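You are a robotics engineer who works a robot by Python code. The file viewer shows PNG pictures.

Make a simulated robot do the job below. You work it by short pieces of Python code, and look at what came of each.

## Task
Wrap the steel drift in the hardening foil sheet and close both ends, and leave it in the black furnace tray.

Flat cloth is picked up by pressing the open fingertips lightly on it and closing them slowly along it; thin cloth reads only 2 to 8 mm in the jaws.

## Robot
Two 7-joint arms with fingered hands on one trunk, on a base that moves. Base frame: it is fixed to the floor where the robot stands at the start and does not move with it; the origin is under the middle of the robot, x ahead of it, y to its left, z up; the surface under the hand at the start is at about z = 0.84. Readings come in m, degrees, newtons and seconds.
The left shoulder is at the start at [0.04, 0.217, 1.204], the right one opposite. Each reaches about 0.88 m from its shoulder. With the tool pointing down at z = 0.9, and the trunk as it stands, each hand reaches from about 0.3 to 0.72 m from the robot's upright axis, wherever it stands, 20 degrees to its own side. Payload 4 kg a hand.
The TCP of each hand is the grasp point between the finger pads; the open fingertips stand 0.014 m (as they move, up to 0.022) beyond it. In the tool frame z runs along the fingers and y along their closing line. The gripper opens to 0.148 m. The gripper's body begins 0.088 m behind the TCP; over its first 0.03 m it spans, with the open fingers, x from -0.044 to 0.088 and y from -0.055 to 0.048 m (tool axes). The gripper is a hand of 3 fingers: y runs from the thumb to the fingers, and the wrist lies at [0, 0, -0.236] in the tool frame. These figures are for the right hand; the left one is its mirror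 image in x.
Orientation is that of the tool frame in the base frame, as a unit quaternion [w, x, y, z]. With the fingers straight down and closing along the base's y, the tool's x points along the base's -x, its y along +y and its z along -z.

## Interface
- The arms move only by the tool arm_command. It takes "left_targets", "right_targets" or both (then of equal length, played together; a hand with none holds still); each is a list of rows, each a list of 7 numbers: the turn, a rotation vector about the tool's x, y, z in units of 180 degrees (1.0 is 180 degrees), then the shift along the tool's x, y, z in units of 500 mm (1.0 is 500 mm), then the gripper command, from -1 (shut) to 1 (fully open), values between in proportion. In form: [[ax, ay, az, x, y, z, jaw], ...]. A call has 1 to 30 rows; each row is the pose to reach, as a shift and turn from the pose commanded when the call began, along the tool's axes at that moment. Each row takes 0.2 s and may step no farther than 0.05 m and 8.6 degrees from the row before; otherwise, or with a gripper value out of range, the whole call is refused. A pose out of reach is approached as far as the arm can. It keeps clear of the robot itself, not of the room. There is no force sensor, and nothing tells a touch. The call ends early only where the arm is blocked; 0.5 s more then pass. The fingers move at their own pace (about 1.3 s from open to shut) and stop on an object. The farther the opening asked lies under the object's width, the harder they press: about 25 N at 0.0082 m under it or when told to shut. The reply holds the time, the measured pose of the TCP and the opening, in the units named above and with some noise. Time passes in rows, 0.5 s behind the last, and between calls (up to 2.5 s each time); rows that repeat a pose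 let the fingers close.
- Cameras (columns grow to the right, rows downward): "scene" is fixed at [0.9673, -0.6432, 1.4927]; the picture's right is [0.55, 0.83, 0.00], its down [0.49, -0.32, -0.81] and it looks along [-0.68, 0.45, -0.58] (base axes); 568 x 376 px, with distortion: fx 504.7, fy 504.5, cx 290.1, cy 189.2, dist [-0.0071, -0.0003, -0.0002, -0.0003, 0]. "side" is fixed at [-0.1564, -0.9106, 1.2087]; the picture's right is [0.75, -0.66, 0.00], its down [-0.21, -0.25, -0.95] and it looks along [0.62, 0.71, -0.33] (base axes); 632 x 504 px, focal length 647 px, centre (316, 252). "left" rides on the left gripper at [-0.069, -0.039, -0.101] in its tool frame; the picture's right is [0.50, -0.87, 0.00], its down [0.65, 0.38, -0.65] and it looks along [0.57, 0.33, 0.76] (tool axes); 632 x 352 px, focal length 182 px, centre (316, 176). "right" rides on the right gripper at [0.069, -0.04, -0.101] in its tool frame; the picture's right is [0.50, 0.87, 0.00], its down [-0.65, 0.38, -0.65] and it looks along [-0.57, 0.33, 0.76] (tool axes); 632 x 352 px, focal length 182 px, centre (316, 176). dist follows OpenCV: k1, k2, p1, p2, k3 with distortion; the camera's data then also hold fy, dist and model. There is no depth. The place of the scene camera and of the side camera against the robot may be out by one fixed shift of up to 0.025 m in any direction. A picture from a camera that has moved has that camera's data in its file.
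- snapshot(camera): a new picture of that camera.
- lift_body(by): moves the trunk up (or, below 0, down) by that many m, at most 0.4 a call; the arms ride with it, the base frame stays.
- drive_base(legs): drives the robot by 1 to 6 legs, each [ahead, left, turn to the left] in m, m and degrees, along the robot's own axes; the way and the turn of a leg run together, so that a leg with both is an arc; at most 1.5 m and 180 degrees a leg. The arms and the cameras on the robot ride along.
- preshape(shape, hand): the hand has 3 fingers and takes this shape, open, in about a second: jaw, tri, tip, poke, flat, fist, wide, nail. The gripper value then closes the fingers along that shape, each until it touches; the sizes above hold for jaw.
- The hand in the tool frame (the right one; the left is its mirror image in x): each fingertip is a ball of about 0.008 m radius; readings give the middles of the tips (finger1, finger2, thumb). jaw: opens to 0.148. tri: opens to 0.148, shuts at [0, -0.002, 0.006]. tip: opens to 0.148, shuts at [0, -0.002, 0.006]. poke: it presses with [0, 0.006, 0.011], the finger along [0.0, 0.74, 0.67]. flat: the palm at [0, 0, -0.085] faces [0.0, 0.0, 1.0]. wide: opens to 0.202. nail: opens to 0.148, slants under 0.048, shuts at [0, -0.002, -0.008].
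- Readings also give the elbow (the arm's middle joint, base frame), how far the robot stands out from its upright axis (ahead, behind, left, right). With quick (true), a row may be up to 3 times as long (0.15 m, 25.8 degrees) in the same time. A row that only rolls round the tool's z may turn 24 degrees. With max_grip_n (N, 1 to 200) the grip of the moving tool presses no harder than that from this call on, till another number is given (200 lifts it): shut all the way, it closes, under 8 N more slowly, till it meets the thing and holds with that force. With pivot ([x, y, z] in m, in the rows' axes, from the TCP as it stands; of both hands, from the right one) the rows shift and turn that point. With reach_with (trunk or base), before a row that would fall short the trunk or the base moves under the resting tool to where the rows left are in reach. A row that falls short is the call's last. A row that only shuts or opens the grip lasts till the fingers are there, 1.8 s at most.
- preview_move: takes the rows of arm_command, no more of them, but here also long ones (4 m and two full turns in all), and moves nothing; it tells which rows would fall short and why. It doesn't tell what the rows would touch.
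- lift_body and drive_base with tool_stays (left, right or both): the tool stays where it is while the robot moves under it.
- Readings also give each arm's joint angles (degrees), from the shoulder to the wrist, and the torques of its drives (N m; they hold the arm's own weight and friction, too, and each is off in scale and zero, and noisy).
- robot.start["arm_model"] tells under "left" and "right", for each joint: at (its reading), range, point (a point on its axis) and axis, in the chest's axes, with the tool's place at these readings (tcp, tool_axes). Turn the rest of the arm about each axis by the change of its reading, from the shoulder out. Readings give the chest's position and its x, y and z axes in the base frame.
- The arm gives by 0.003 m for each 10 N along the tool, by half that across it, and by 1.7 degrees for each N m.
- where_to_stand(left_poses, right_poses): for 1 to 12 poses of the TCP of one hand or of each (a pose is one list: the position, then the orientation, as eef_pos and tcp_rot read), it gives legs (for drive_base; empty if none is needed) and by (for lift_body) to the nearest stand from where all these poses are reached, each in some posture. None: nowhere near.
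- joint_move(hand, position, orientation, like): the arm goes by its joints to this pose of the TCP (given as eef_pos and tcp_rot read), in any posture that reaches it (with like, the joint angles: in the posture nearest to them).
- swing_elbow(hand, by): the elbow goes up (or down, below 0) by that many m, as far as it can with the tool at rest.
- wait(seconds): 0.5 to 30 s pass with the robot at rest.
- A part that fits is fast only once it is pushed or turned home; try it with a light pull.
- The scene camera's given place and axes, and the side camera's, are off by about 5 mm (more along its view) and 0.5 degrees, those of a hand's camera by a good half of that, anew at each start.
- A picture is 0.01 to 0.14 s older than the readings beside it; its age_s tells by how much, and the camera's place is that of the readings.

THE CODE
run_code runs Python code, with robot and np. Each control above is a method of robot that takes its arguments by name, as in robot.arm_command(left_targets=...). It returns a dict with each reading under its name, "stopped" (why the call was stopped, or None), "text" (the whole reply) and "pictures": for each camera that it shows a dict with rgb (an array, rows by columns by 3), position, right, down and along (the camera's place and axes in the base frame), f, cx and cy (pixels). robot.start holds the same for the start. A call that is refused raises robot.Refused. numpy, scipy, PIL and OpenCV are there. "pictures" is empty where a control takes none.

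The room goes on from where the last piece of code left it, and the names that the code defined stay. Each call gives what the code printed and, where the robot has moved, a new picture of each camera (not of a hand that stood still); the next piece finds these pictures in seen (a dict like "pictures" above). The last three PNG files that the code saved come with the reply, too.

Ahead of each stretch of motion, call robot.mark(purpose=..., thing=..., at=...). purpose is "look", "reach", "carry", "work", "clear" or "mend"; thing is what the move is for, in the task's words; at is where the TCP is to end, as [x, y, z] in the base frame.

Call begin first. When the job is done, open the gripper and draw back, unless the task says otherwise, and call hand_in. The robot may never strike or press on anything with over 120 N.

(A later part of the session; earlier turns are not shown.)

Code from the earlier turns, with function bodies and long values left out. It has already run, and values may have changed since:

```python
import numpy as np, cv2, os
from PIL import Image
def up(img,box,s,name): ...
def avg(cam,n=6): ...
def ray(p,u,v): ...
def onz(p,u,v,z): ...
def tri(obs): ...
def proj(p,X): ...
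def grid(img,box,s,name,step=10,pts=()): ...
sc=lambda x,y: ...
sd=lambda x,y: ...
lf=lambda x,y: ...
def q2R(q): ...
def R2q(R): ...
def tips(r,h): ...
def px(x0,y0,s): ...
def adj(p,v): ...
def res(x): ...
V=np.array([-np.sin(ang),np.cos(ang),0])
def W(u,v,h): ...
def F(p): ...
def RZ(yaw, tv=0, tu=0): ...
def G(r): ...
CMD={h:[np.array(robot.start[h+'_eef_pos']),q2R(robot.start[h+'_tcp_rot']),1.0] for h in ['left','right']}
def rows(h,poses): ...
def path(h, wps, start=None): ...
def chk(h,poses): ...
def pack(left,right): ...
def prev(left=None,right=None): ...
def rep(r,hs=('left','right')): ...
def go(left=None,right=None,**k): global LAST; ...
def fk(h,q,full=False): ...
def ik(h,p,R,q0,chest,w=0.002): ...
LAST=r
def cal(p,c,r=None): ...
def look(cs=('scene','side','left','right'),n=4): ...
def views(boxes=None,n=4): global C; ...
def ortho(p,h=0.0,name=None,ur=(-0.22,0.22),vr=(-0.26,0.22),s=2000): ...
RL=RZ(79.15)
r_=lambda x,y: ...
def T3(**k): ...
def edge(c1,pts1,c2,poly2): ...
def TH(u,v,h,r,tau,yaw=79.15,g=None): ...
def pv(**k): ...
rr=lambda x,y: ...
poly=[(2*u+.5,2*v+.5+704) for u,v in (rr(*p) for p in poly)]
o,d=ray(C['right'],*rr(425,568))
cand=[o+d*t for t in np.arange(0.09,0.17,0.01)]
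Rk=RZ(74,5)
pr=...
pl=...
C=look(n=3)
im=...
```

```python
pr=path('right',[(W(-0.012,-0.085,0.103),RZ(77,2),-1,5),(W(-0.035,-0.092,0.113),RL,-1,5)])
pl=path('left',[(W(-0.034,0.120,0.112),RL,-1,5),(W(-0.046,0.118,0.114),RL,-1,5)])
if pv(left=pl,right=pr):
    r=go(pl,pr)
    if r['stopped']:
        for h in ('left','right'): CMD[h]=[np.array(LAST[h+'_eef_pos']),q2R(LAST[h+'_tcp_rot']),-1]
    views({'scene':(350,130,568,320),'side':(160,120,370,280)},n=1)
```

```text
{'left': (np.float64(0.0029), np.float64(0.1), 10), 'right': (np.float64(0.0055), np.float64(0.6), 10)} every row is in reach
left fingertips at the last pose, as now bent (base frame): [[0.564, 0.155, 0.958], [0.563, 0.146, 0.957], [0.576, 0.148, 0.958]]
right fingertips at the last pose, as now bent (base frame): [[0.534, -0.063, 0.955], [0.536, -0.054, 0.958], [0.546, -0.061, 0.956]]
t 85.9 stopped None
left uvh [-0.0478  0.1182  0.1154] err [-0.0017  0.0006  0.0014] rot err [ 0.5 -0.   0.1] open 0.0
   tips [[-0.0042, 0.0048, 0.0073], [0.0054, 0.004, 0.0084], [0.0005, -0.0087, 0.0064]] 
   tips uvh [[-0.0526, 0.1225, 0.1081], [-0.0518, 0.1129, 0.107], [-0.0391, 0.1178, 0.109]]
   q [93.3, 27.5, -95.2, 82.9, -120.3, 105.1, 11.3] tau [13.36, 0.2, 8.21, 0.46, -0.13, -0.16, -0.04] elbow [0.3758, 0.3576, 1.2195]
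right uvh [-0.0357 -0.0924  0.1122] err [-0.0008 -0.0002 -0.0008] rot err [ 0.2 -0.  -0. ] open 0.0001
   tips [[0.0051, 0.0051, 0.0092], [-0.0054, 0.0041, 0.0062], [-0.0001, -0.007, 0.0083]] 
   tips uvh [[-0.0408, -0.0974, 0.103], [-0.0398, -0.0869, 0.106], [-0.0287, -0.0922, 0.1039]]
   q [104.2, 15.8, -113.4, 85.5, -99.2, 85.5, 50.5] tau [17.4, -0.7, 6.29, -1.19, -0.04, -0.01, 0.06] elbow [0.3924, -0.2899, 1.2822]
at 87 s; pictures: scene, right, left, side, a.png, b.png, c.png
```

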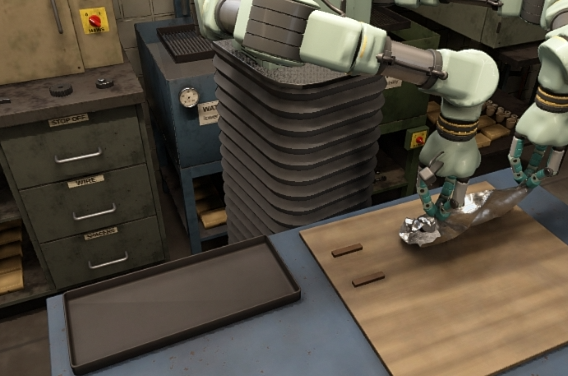

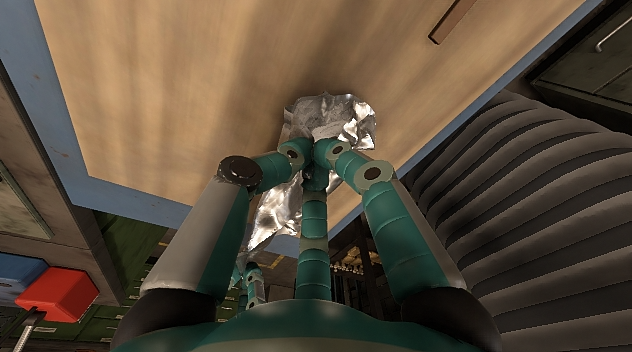

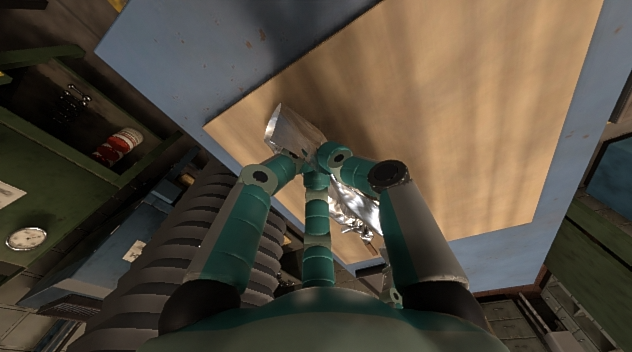

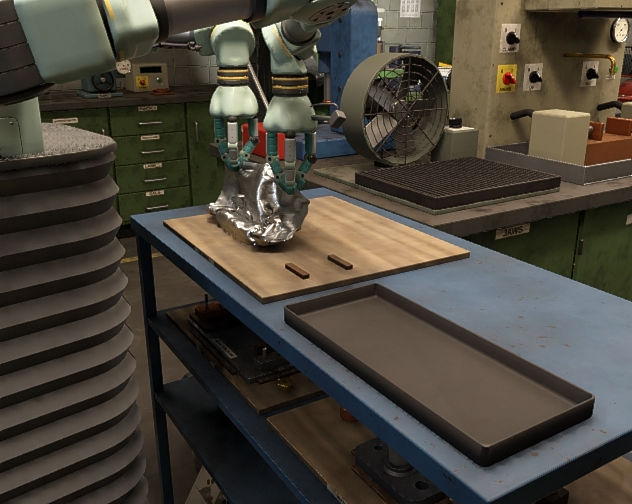

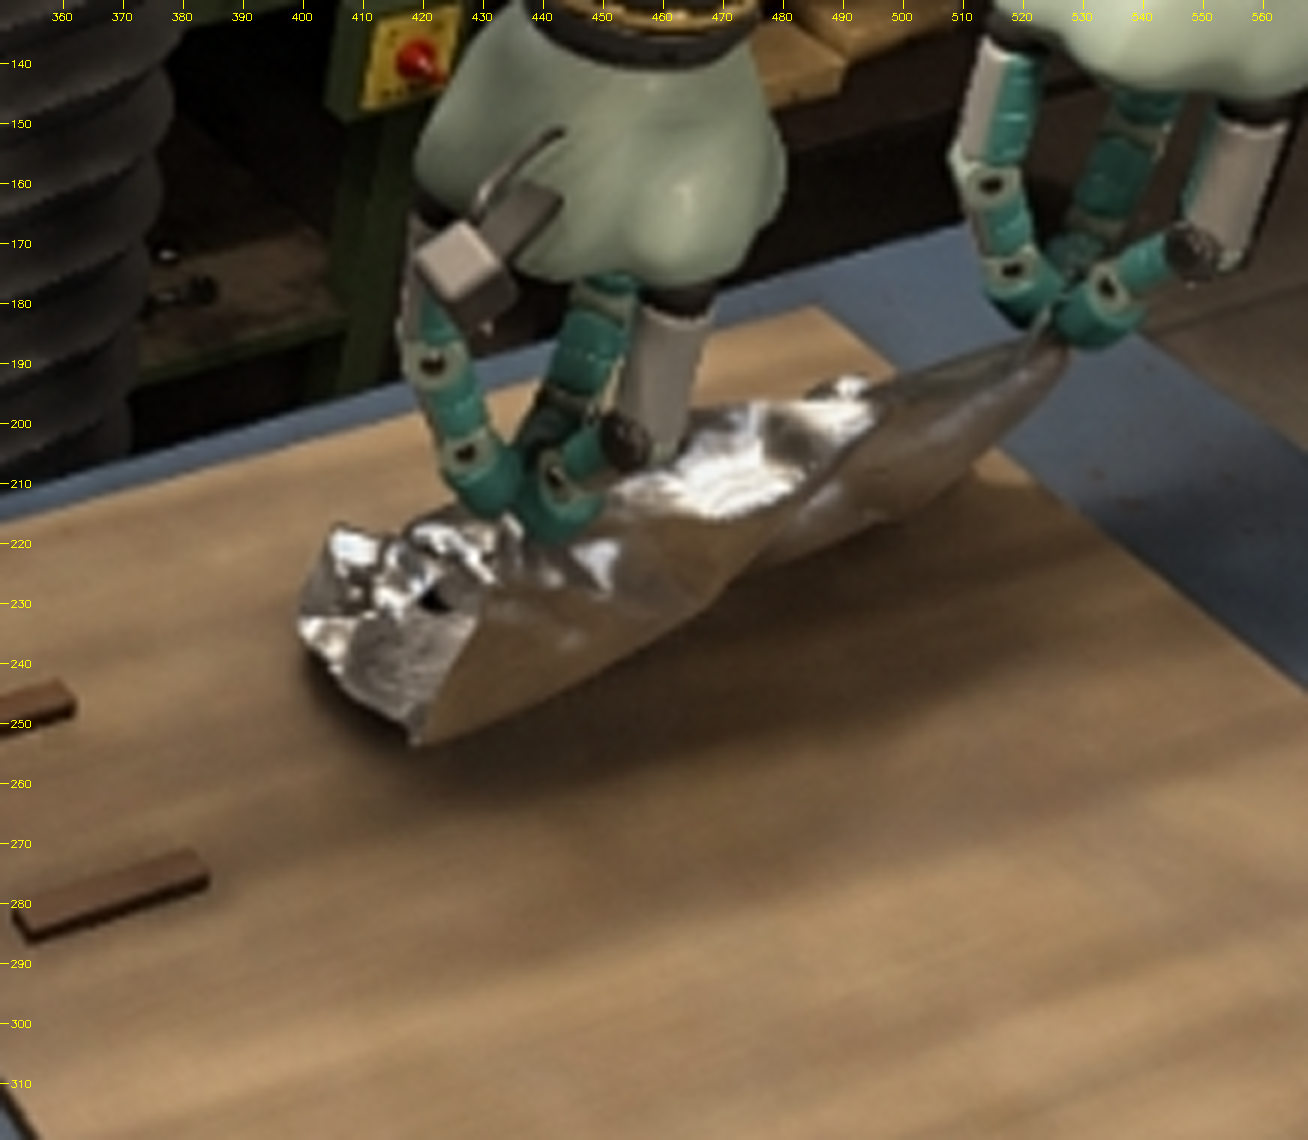

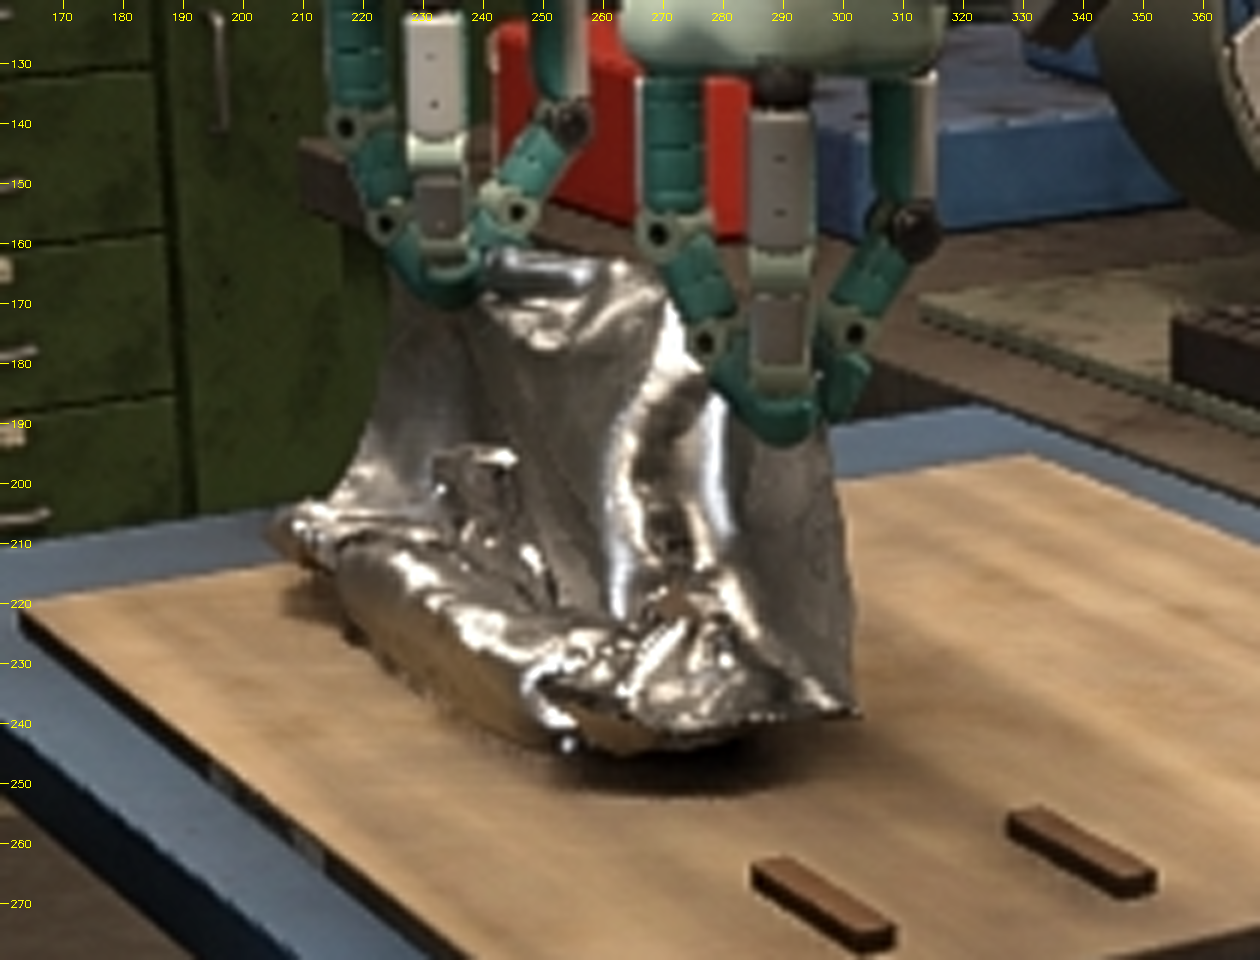

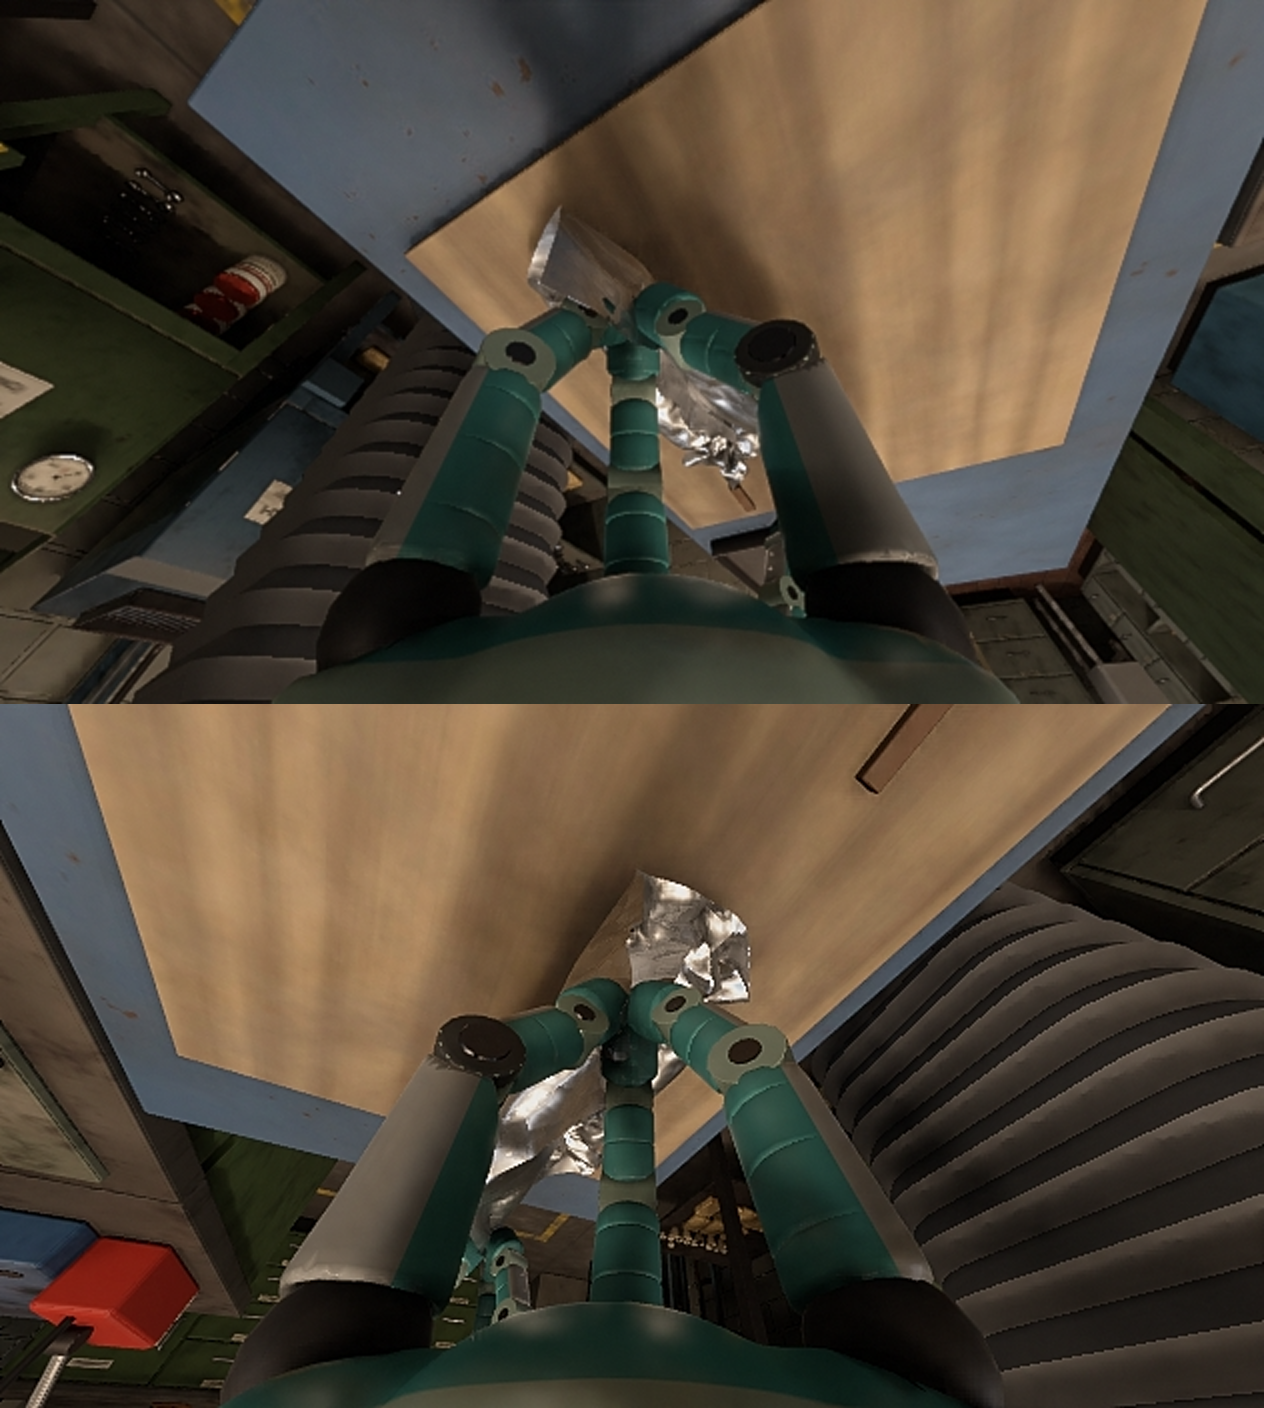

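```python
def sync(r,g=None):
    if r['stopped'] or 'out of reach' in r['text']:
        for h in ('left','right'): CMD[h]=[np.array(r[h+'_eef_pos']),q2R(r[h+'_tcp_rot']),CMD[h][2]]
        print('SYNCED')
pr=path('right',[(W(-0.075,-0.108,0.127),RZ(79.15,-3),-1,6),(W(-0.122,-0.114,0.110),RZ(79.15,-10),-1,7)])
pl=path('left',[(W(-0.078,0.122,0.119),RZ(79.15,-3),-1,6),(W(-0.120,0.124,0.102),RZ(79.15,-10),-1,7)])
robot.mark(purpose='work',thing='hardening foil sheet',at=list(map(float,W(-0.16,-0.114,0.028))))
if pv(left=pl,right=pr):
    r=go(pl,pr);sync(r)
    views({'scene':(350,130,568,320),'side':(140,130,350,290)},n=1)
```

```text
{'left': (np.float64(0.0075), np.float64(1.0), 13), 'right': (np.float64(0.0086), np.float64(1.0), 13)} every row is in reach
left fingertips at the last pose, as now bent (base frame): [[0.493, 0.174, 0.945], [0.493, 0.165, 0.945], [0.505, 0.168, 0.948]]
right fingertips at the last pose, as now bent (base frame): [[0.446, -0.069, 0.951], [0.448, -0.06, 0.954], [0.458, -0.066, 0.954]]
t 89.8 stopped None
left uvh [-0.1222  0.1226  0.1025] err [-0.0024 -0.0009  0.0005] rot err [ 0.1 -0.  -0.4] open 0.0
   tips [[-0.0042, 0.0048, 0.0073], [0.0054, 0.004, 0.0084], [0.0005, -0.0087, 0.0064]] 
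   tips uvh [[-0.1257, 0.1268, 0.0945], [-0.1247, 0.1172, 0.0935], [-0.1125, 0.122, 0.0977]]
   q [89.9, 40.5, -92.7, 113.1, -131.0, 99.5, 31.6] tau [11.52, 3.93, 7.26, -0.49, -0.88, 0.45, -0.11] elbow [0.3401, 0.4312, 1.2029]
right uvh [-0.1218 -0.1135  0.1093] err [ 0.0003  0.0004 -0.0007] rot err [0.2 0.1 0.5] open 0.0001
   tips [[0.0051, 0.0051, 0.0092], [-0.0036, 0.0041, 0.0059], [-0.0001, -0.007, 0.0083]] 
   tips uvh [[-0.1252, -0.1186, 0.0993], [-0.1248, -0.1099, 0.1028], [-0.1135, -0.1133, 0.1023]]
   q [107.9, 19.9, -114.1, 116.3, -116.1, 81.9, 82.1] tau [14.37, -0.04, 3.7, 0.28, 0.1, 1.22, 0.18] elbow [0.3774, -0.3149, 1.3019]
at 91 s; pictures: scene, right, left, side, a.png, b.png, c.png
```

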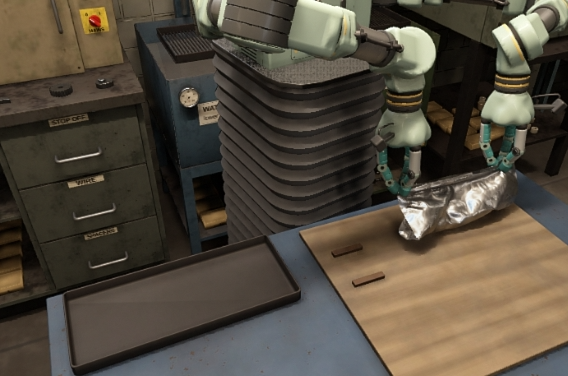

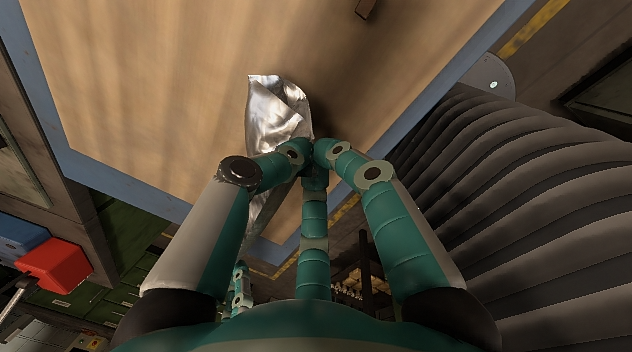

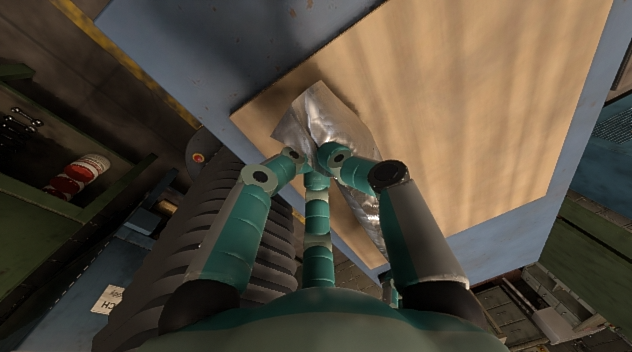

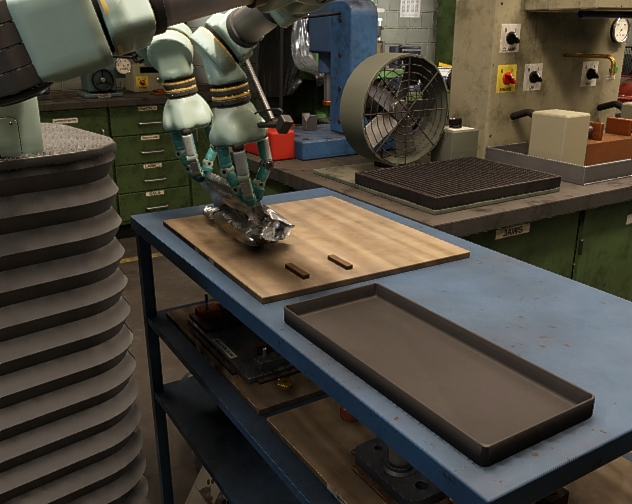

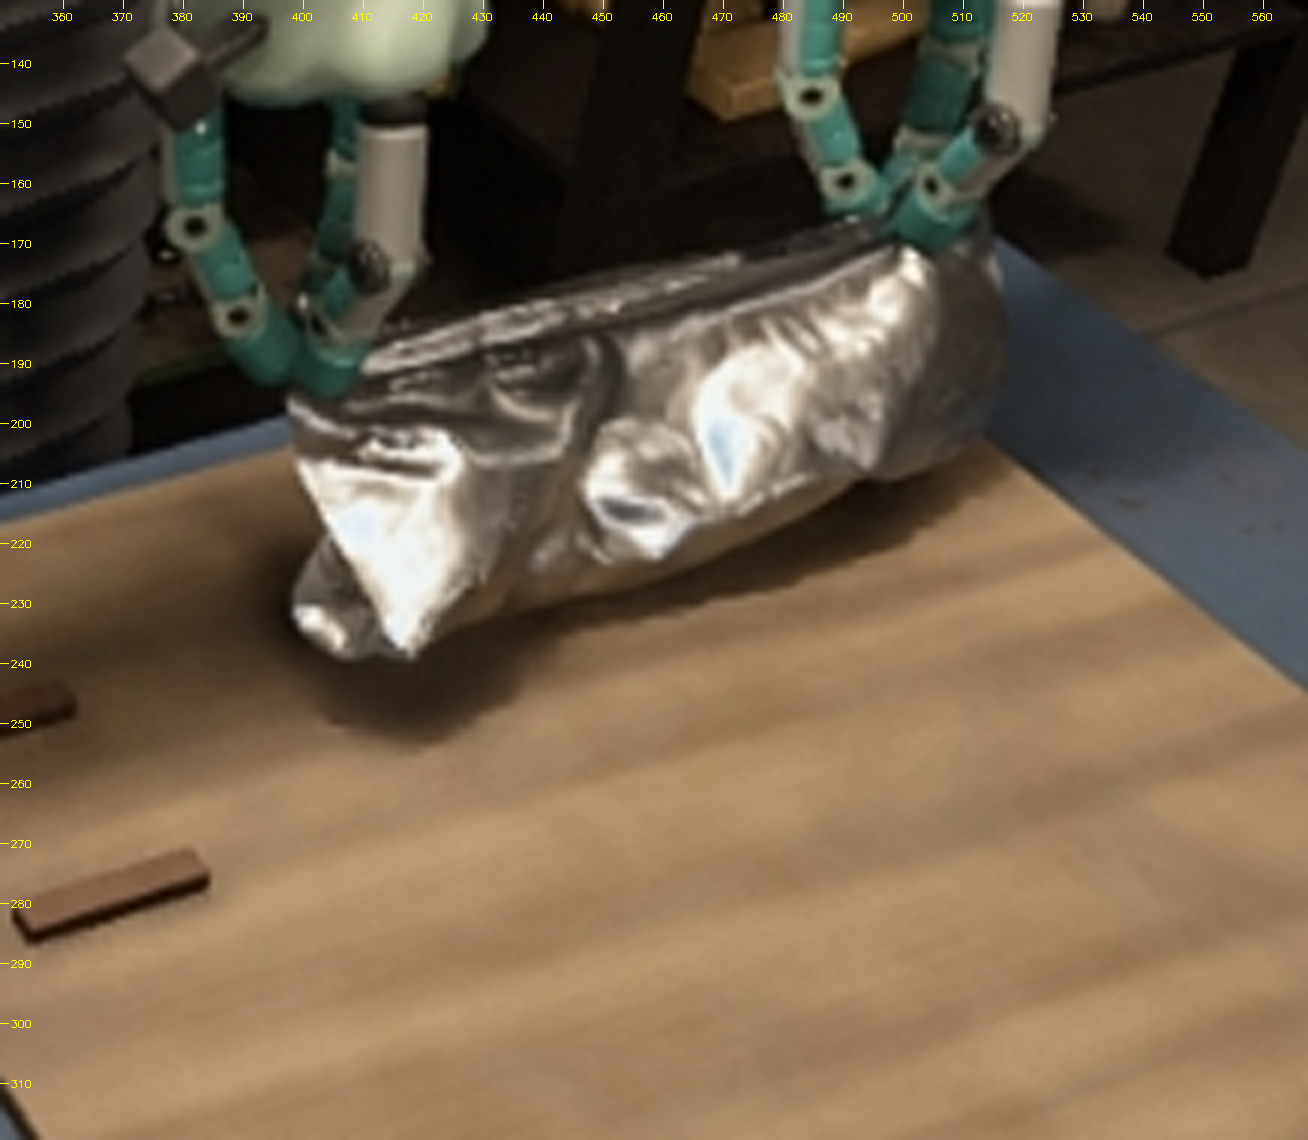

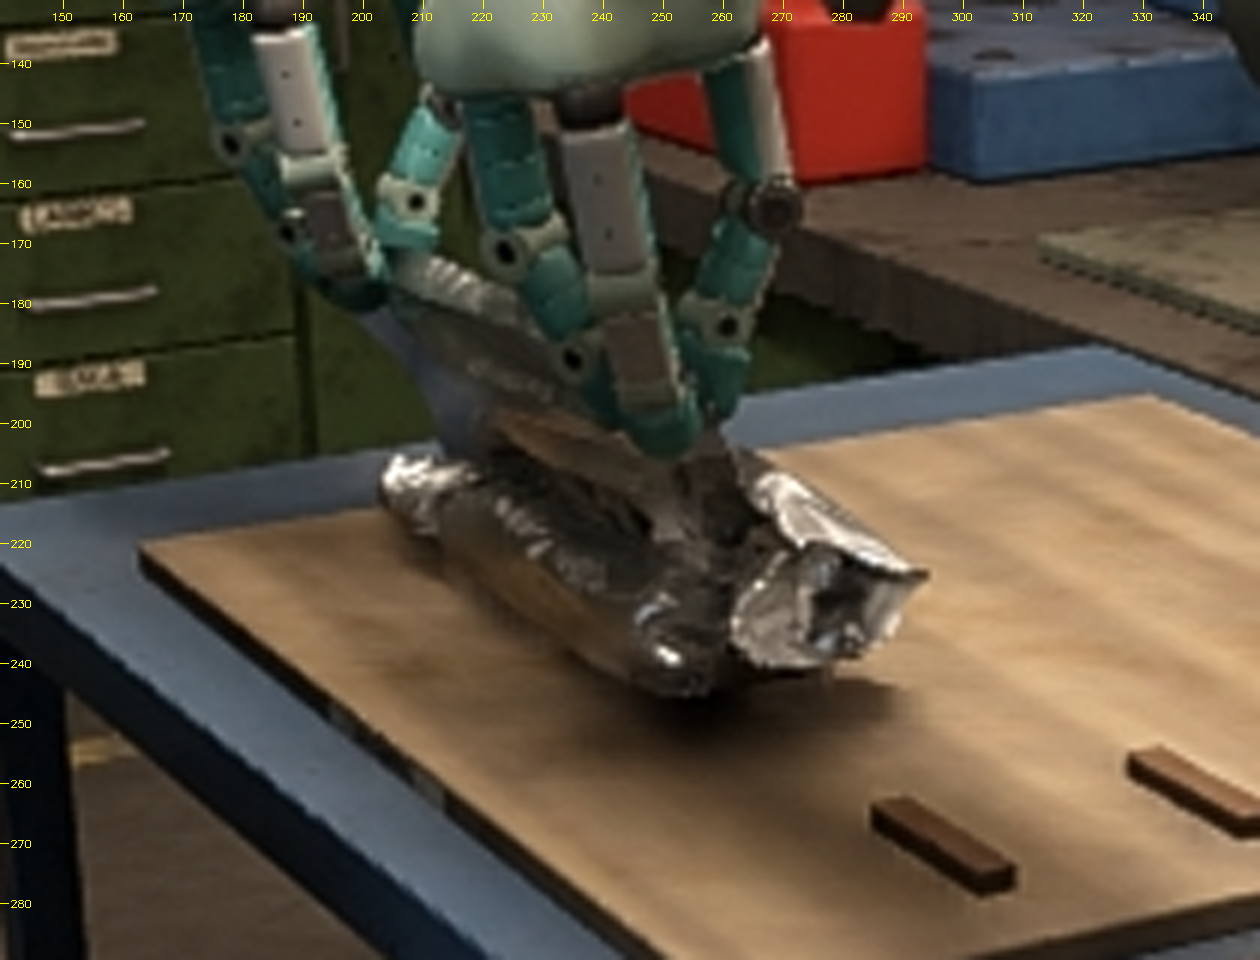

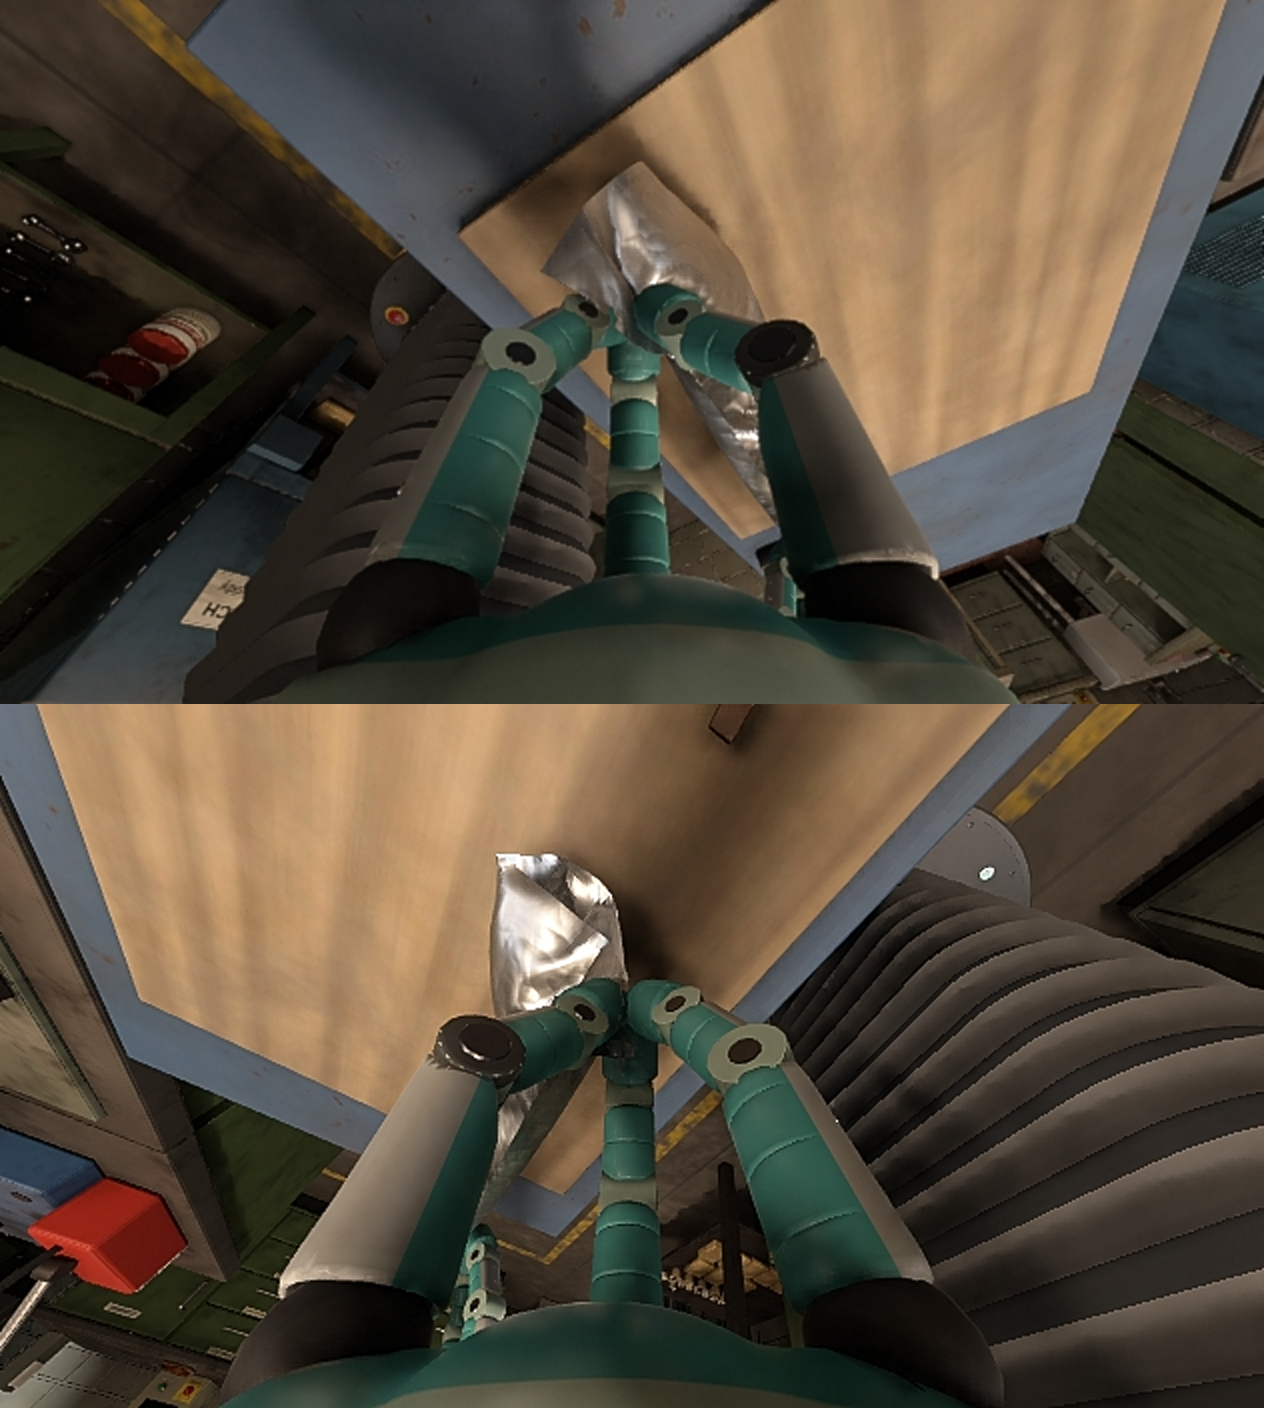

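```python
pr=path('right',[(W(-0.160,-0.111,0.072),RZ(79.15,-17),-1,7),(W(-0.168,-0.110,0.027),RZ(79.15,-22),-1,6)])
pl=path('left',[(W(-0.154,0.122,0.067),RZ(79.15,-17),-1,7),(W(-0.161,0.122,0.027),RZ(79.15,-22),-1,6)])
if pv(left=pl,right=pr):
    r=go(pl,pr);sync(r)
    views({'scene':(340,140,550,290),'side':(130,150,330,290)},n=1)
```

```text
{'left': (np.float64(0.0079), np.float64(1.0), 13), 'right': (np.float64(0.0087), np.float64(1.0), 13)} every row is in reach
left fingertips at the last pose, as now bent (base frame): [[0.455, 0.18, 0.87], [0.454, 0.171, 0.869], [0.466, 0.174, 0.875]]
right fingertips at the last pose, as now bent (base frame): [[0.403, -0.057, 0.867], [0.405, -0.048, 0.87], [0.415, -0.054, 0.873]]
t 97.2 stopped None
left uvh [-0.1631  0.1223  0.0268] err [-0.002   0.0007 -0.0002] rot err [-0.2 -0.1 -0.3] open 0.0
   tips [[-0.0042, 0.0048, 0.0073], [0.0054, 0.004, 0.0084], [0.0005, -0.0087, 0.0064]] 
   tips uvh [[-0.1648, 0.1265, 0.0182], [-0.1637, 0.1169, 0.0175], [-0.1526, 0.1217, 0.0242]]
   q [77.8, 46.8, -96.8, 129.0, -155.8, 92.2, 48.9] tau [9.57, 3.99, 6.91, 1.45, -0.39, 0.25, -0.19] elbow [0.3063, 0.4626, 1.1423]
right uvh [-0.1664 -0.1106  0.0248] err [ 0.0014 -0.0009 -0.0022] rot err [0.  0.1 0.1] open 0.0001
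   tips [[0.0051, 0.0051, 0.0092], [-0.0023, 0.005, 0.005], [0.0006, -0.0086, 0.0083]] 
   tips uvh [[-0.1677, -0.1157, 0.0144], [-0.1692, -0.1083, 0.0183], [-0.1553, -0.1112, 0.0203]]
   q [100.0, 10.2, -123.9, 128.0, -146.0, 88.0, 110.4] tau [13.68, 0.05, 4.55, 1.02, 0.09, 0.42, 0.02] elbow [0.3988, -0.2566, 1.252]
at 98 s; pictures: scene, right, left, side, a.png, b.png, c.png
```

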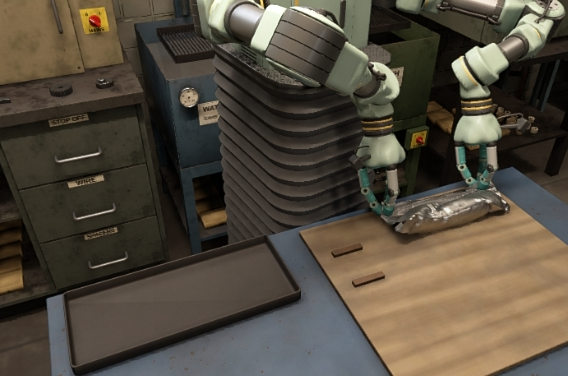

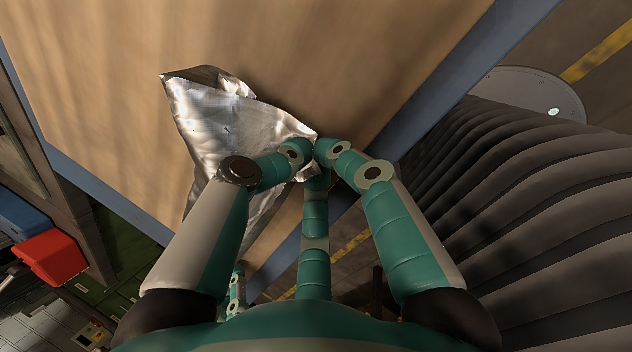

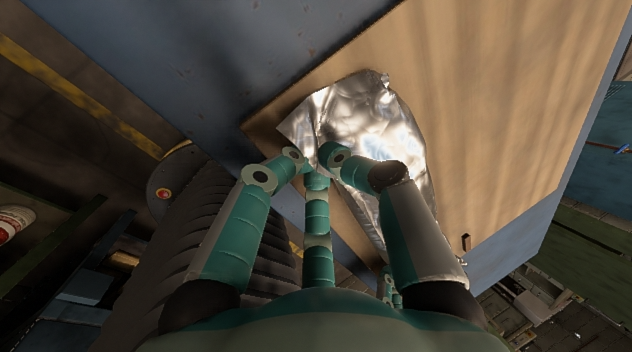

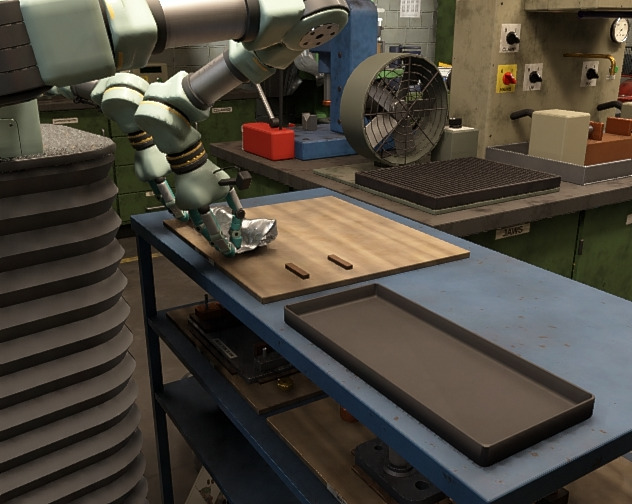

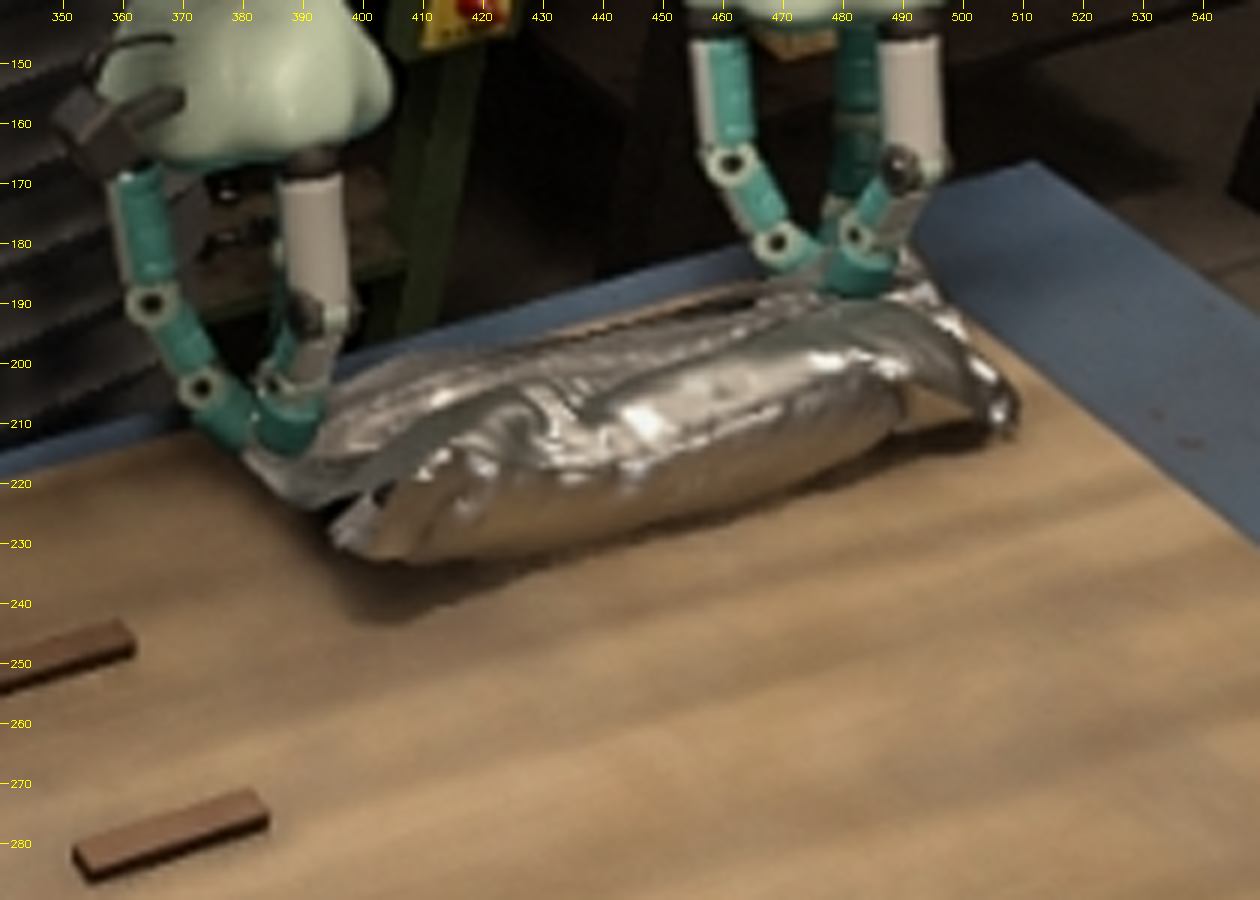

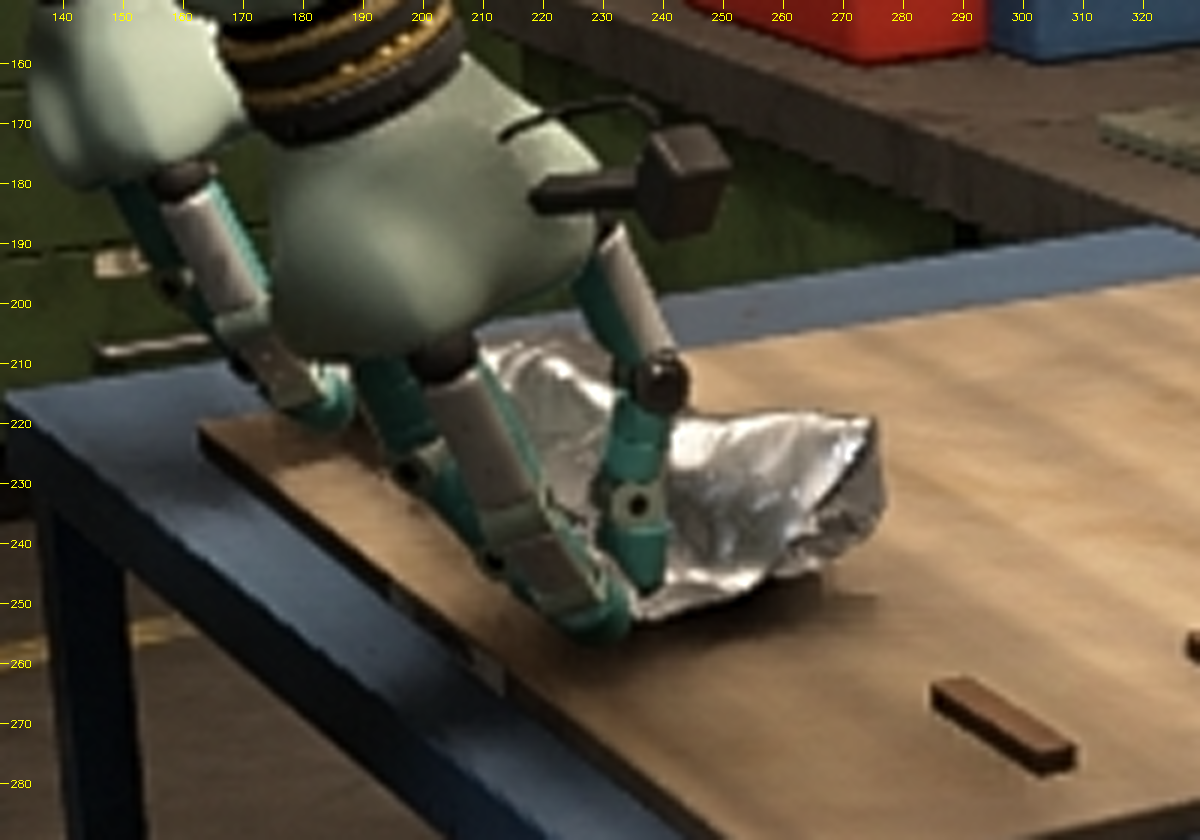

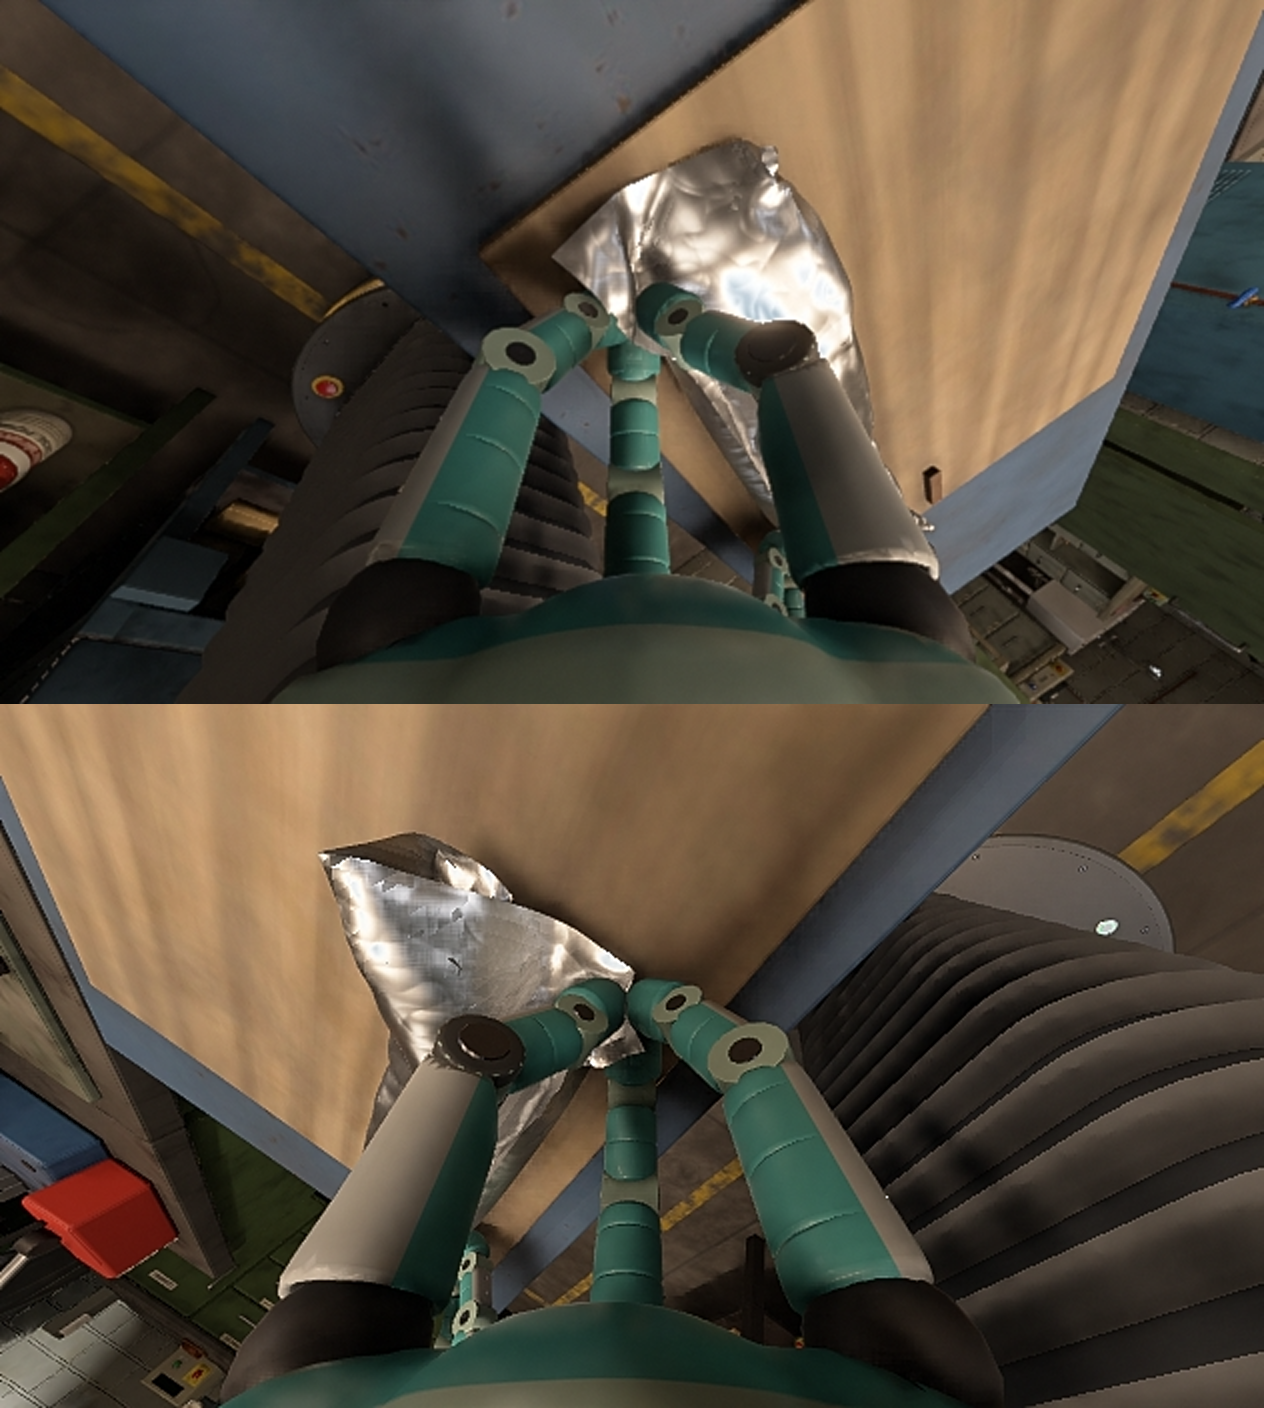

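```python
CMD['left'][0]=CMD['left'][0]+np.array([-0.002,0.0003,0.0]);CMD['right'][0]=CMD['right'][0]+np.array([0.0005,0,-0.001])
robot.mark(purpose='clear',thing='hardening foil sheet',at=list(map(float,W(-0.17,-0.12,0.075))))
R22=RZ(79.15,-22)
pr=path('right',[(W(-0.169,-0.110,0.026),R22,G(0.016),2),(W(-0.174,-0.110,0.033),R22,G(0.028),2),(W(-0.186,-0.115,0.075),RZ(79.15,-16),G(0.036),3)])
pl=path('left',[(W(-0.164,0.122,0.027),R22,G(0.016),2),(W(-0.170,0.122,0.034),R22,G(0.028),2),(W(-0.184,0.126,0.075),RZ(79.15,-16),G(0.036),3)])
ok=pv(left=pl,right=pr)
if ok: r=go(pl,pr);sync(r)
RR=RZ(169.15,0,45);RLf=RZ(-10.85,0,-45)
print(RR[:,2]@V,RLf[:,2]@V,RR[:,1],RLf[:,1])
pr=path('right',[(W(-0.15,-0.135,0.10),RZ(124,-6,20),G(0.05),7),(W(-0.115,-0.145,0.085),RR,G(0.062),7)])
pl=path('left',[(W(-0.15,0.145,0.10),RZ(34,-6,-20),G(0.05),7),(W(-0.115,0.15,0.085),RLf,G(0.062),7)])
robot.mark(purpose='reach',thing='both ends of the foil',at=list(map(float,W(-0.115,-0.11,0.03))))
if ok and pv(left=pl,right=pr):
    r=go(pl,pr);sync(r)
views({'scene':(340,140,550,290),'side':(130,150,330,290)},n=2)
```

```text
{'left': (np.float64(0.0191), np.float64(2.0), 7), 'right': (np.float64(0.0194), np.float64(2.0), 7)} every row is in reach
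left fingertips at the last pose, as now bent (base frame): [[0.434, 0.188, 0.918], [0.433, 0.179, 0.917], [0.445, 0.182, 0.922]]
right fingertips at the last pose, as now bent (base frame): [[0.383, -0.059, 0.916], [0.384, -0.05, 0.92], [0.396, -0.055, 0.921]]
t 101.4 stopped None
left uvh [-0.1819  0.1267  0.0755] err [0.0022 0.0002 0.0005] rot err [ 0.1 -0.4 -0.2] open 0.0558
   tips [[-0.0318, 0.0176, 0.0061], [0.031, 0.0181, 0.0062], [0.0004, -0.0366, 0.0055]] 
   tips uvh [[-0.1969, 0.1585, 0.0648], [-0.1976, 0.0957, 0.0643], [-0.1452, 0.1261, 0.0806]]
   q [84.8, 47.8, -93.8, 131.1, -143.9, 98.6, 44.0] tau [10.27, 1.04, 7.83, 0.89, -0.33, -0.32, -0.23] elbow [0.3012, 0.4677, 1.1796]
right uvh [-0.1874 -0.1131  0.0739] err [-0.001   0.0022 -0.0011] rot err [0.2 0.1 0.1] open 0.0568
   tips [[0.0315, 0.0177, 0.0055], [-0.0312, 0.0185, 0.0057], [-0.0001, -0.0356, 0.006]] 
   tips uvh [[-0.2029, -0.1446, 0.0637], [-0.2037, -0.0819, 0.0635], [-0.1515, -0.113, 0.0778]]
   q [104.9, 14.0, -117.1, 130.9, -133.2, 86.6, 105.1] tau [13.5, -1.31, 5.71, 0.43, -0.21, 0.0, 0.04] elbow [0.3926, -0.2793, 1.2861]
0.7071067811865475 -0.7071067811865475 [-0.13310468 -0.69446608 -0.70710678] [ 0.13310468  0.69446608 -0.70710678]
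{'left': (np.float64(0.0086), np.float64(7.2), 14), 'right': (np.float64(0.0088), np.float64(7.2), 14)} every row is in reach
left fingertips at the last pose, as now bent (base frame): [[0.541, 0.196, 0.919], [0.479, 0.208, 0.919], [0.503, 0.165, 0.957]]
right fingertips at the last pose, as now bent (base frame): [[0.479, -0.111, 0.919], [0.418, -0.099, 0.919], [0.456, -0.067, 0.958]]
t 105.6 stopped None
left uvh [-0.1131  0.1513  0.084 ] err [ 0.0021  0.001  -0.001 ] rot err [ 0.1 -0.   0. ] open 0.1058
   tips [[-0.0525, 0.0313, 0.0056], [0.0531, 0.0306, 0.006], [-0.0002, -0.0622, 0.0053]] 
   tips uvh [[-0.0606, 0.1696, 0.0579], [-0.1662, 0.1688, 0.0582], [-0.1128, 0.1035, 0.1241]]
   q [74.6, 50.6, -83.3, 83.2, -79.0, 83.1, -102.8] tau [11.38, 3.46, 8.63, 1.27, 0.55, 0.08, -0.19] elbow [0.2897, 0.4788, 1.1416]
right uvh [-0.1158 -0.1478  0.0857] err [-0.0013 -0.0026  0.0007] rot err [-0.1  0.1 -0.1] open 0.107
   tips [[0.053, 0.0313, 0.0066], [-0.0541, 0.0312, 0.0061], [-0.0002, -0.0626, 0.006]] 
   tips uvh [[-0.0628, -0.1654, 0.0589], [-0.1699, -0.1656, 0.0594], [-0.1159, -0.0992, 0.1256]]
   q [97.8, 50.6, -121.2, 118.0, -83.3, 26.0, -34.5] tau [12.75, -2.45, 6.63, 1.02, 0.02, -0.54, 0.1] elbow [0.2912, -0.4825, 1.2242]
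at 106 s; pictures: scene, right, left, side, a.png, b.png, c.png
```

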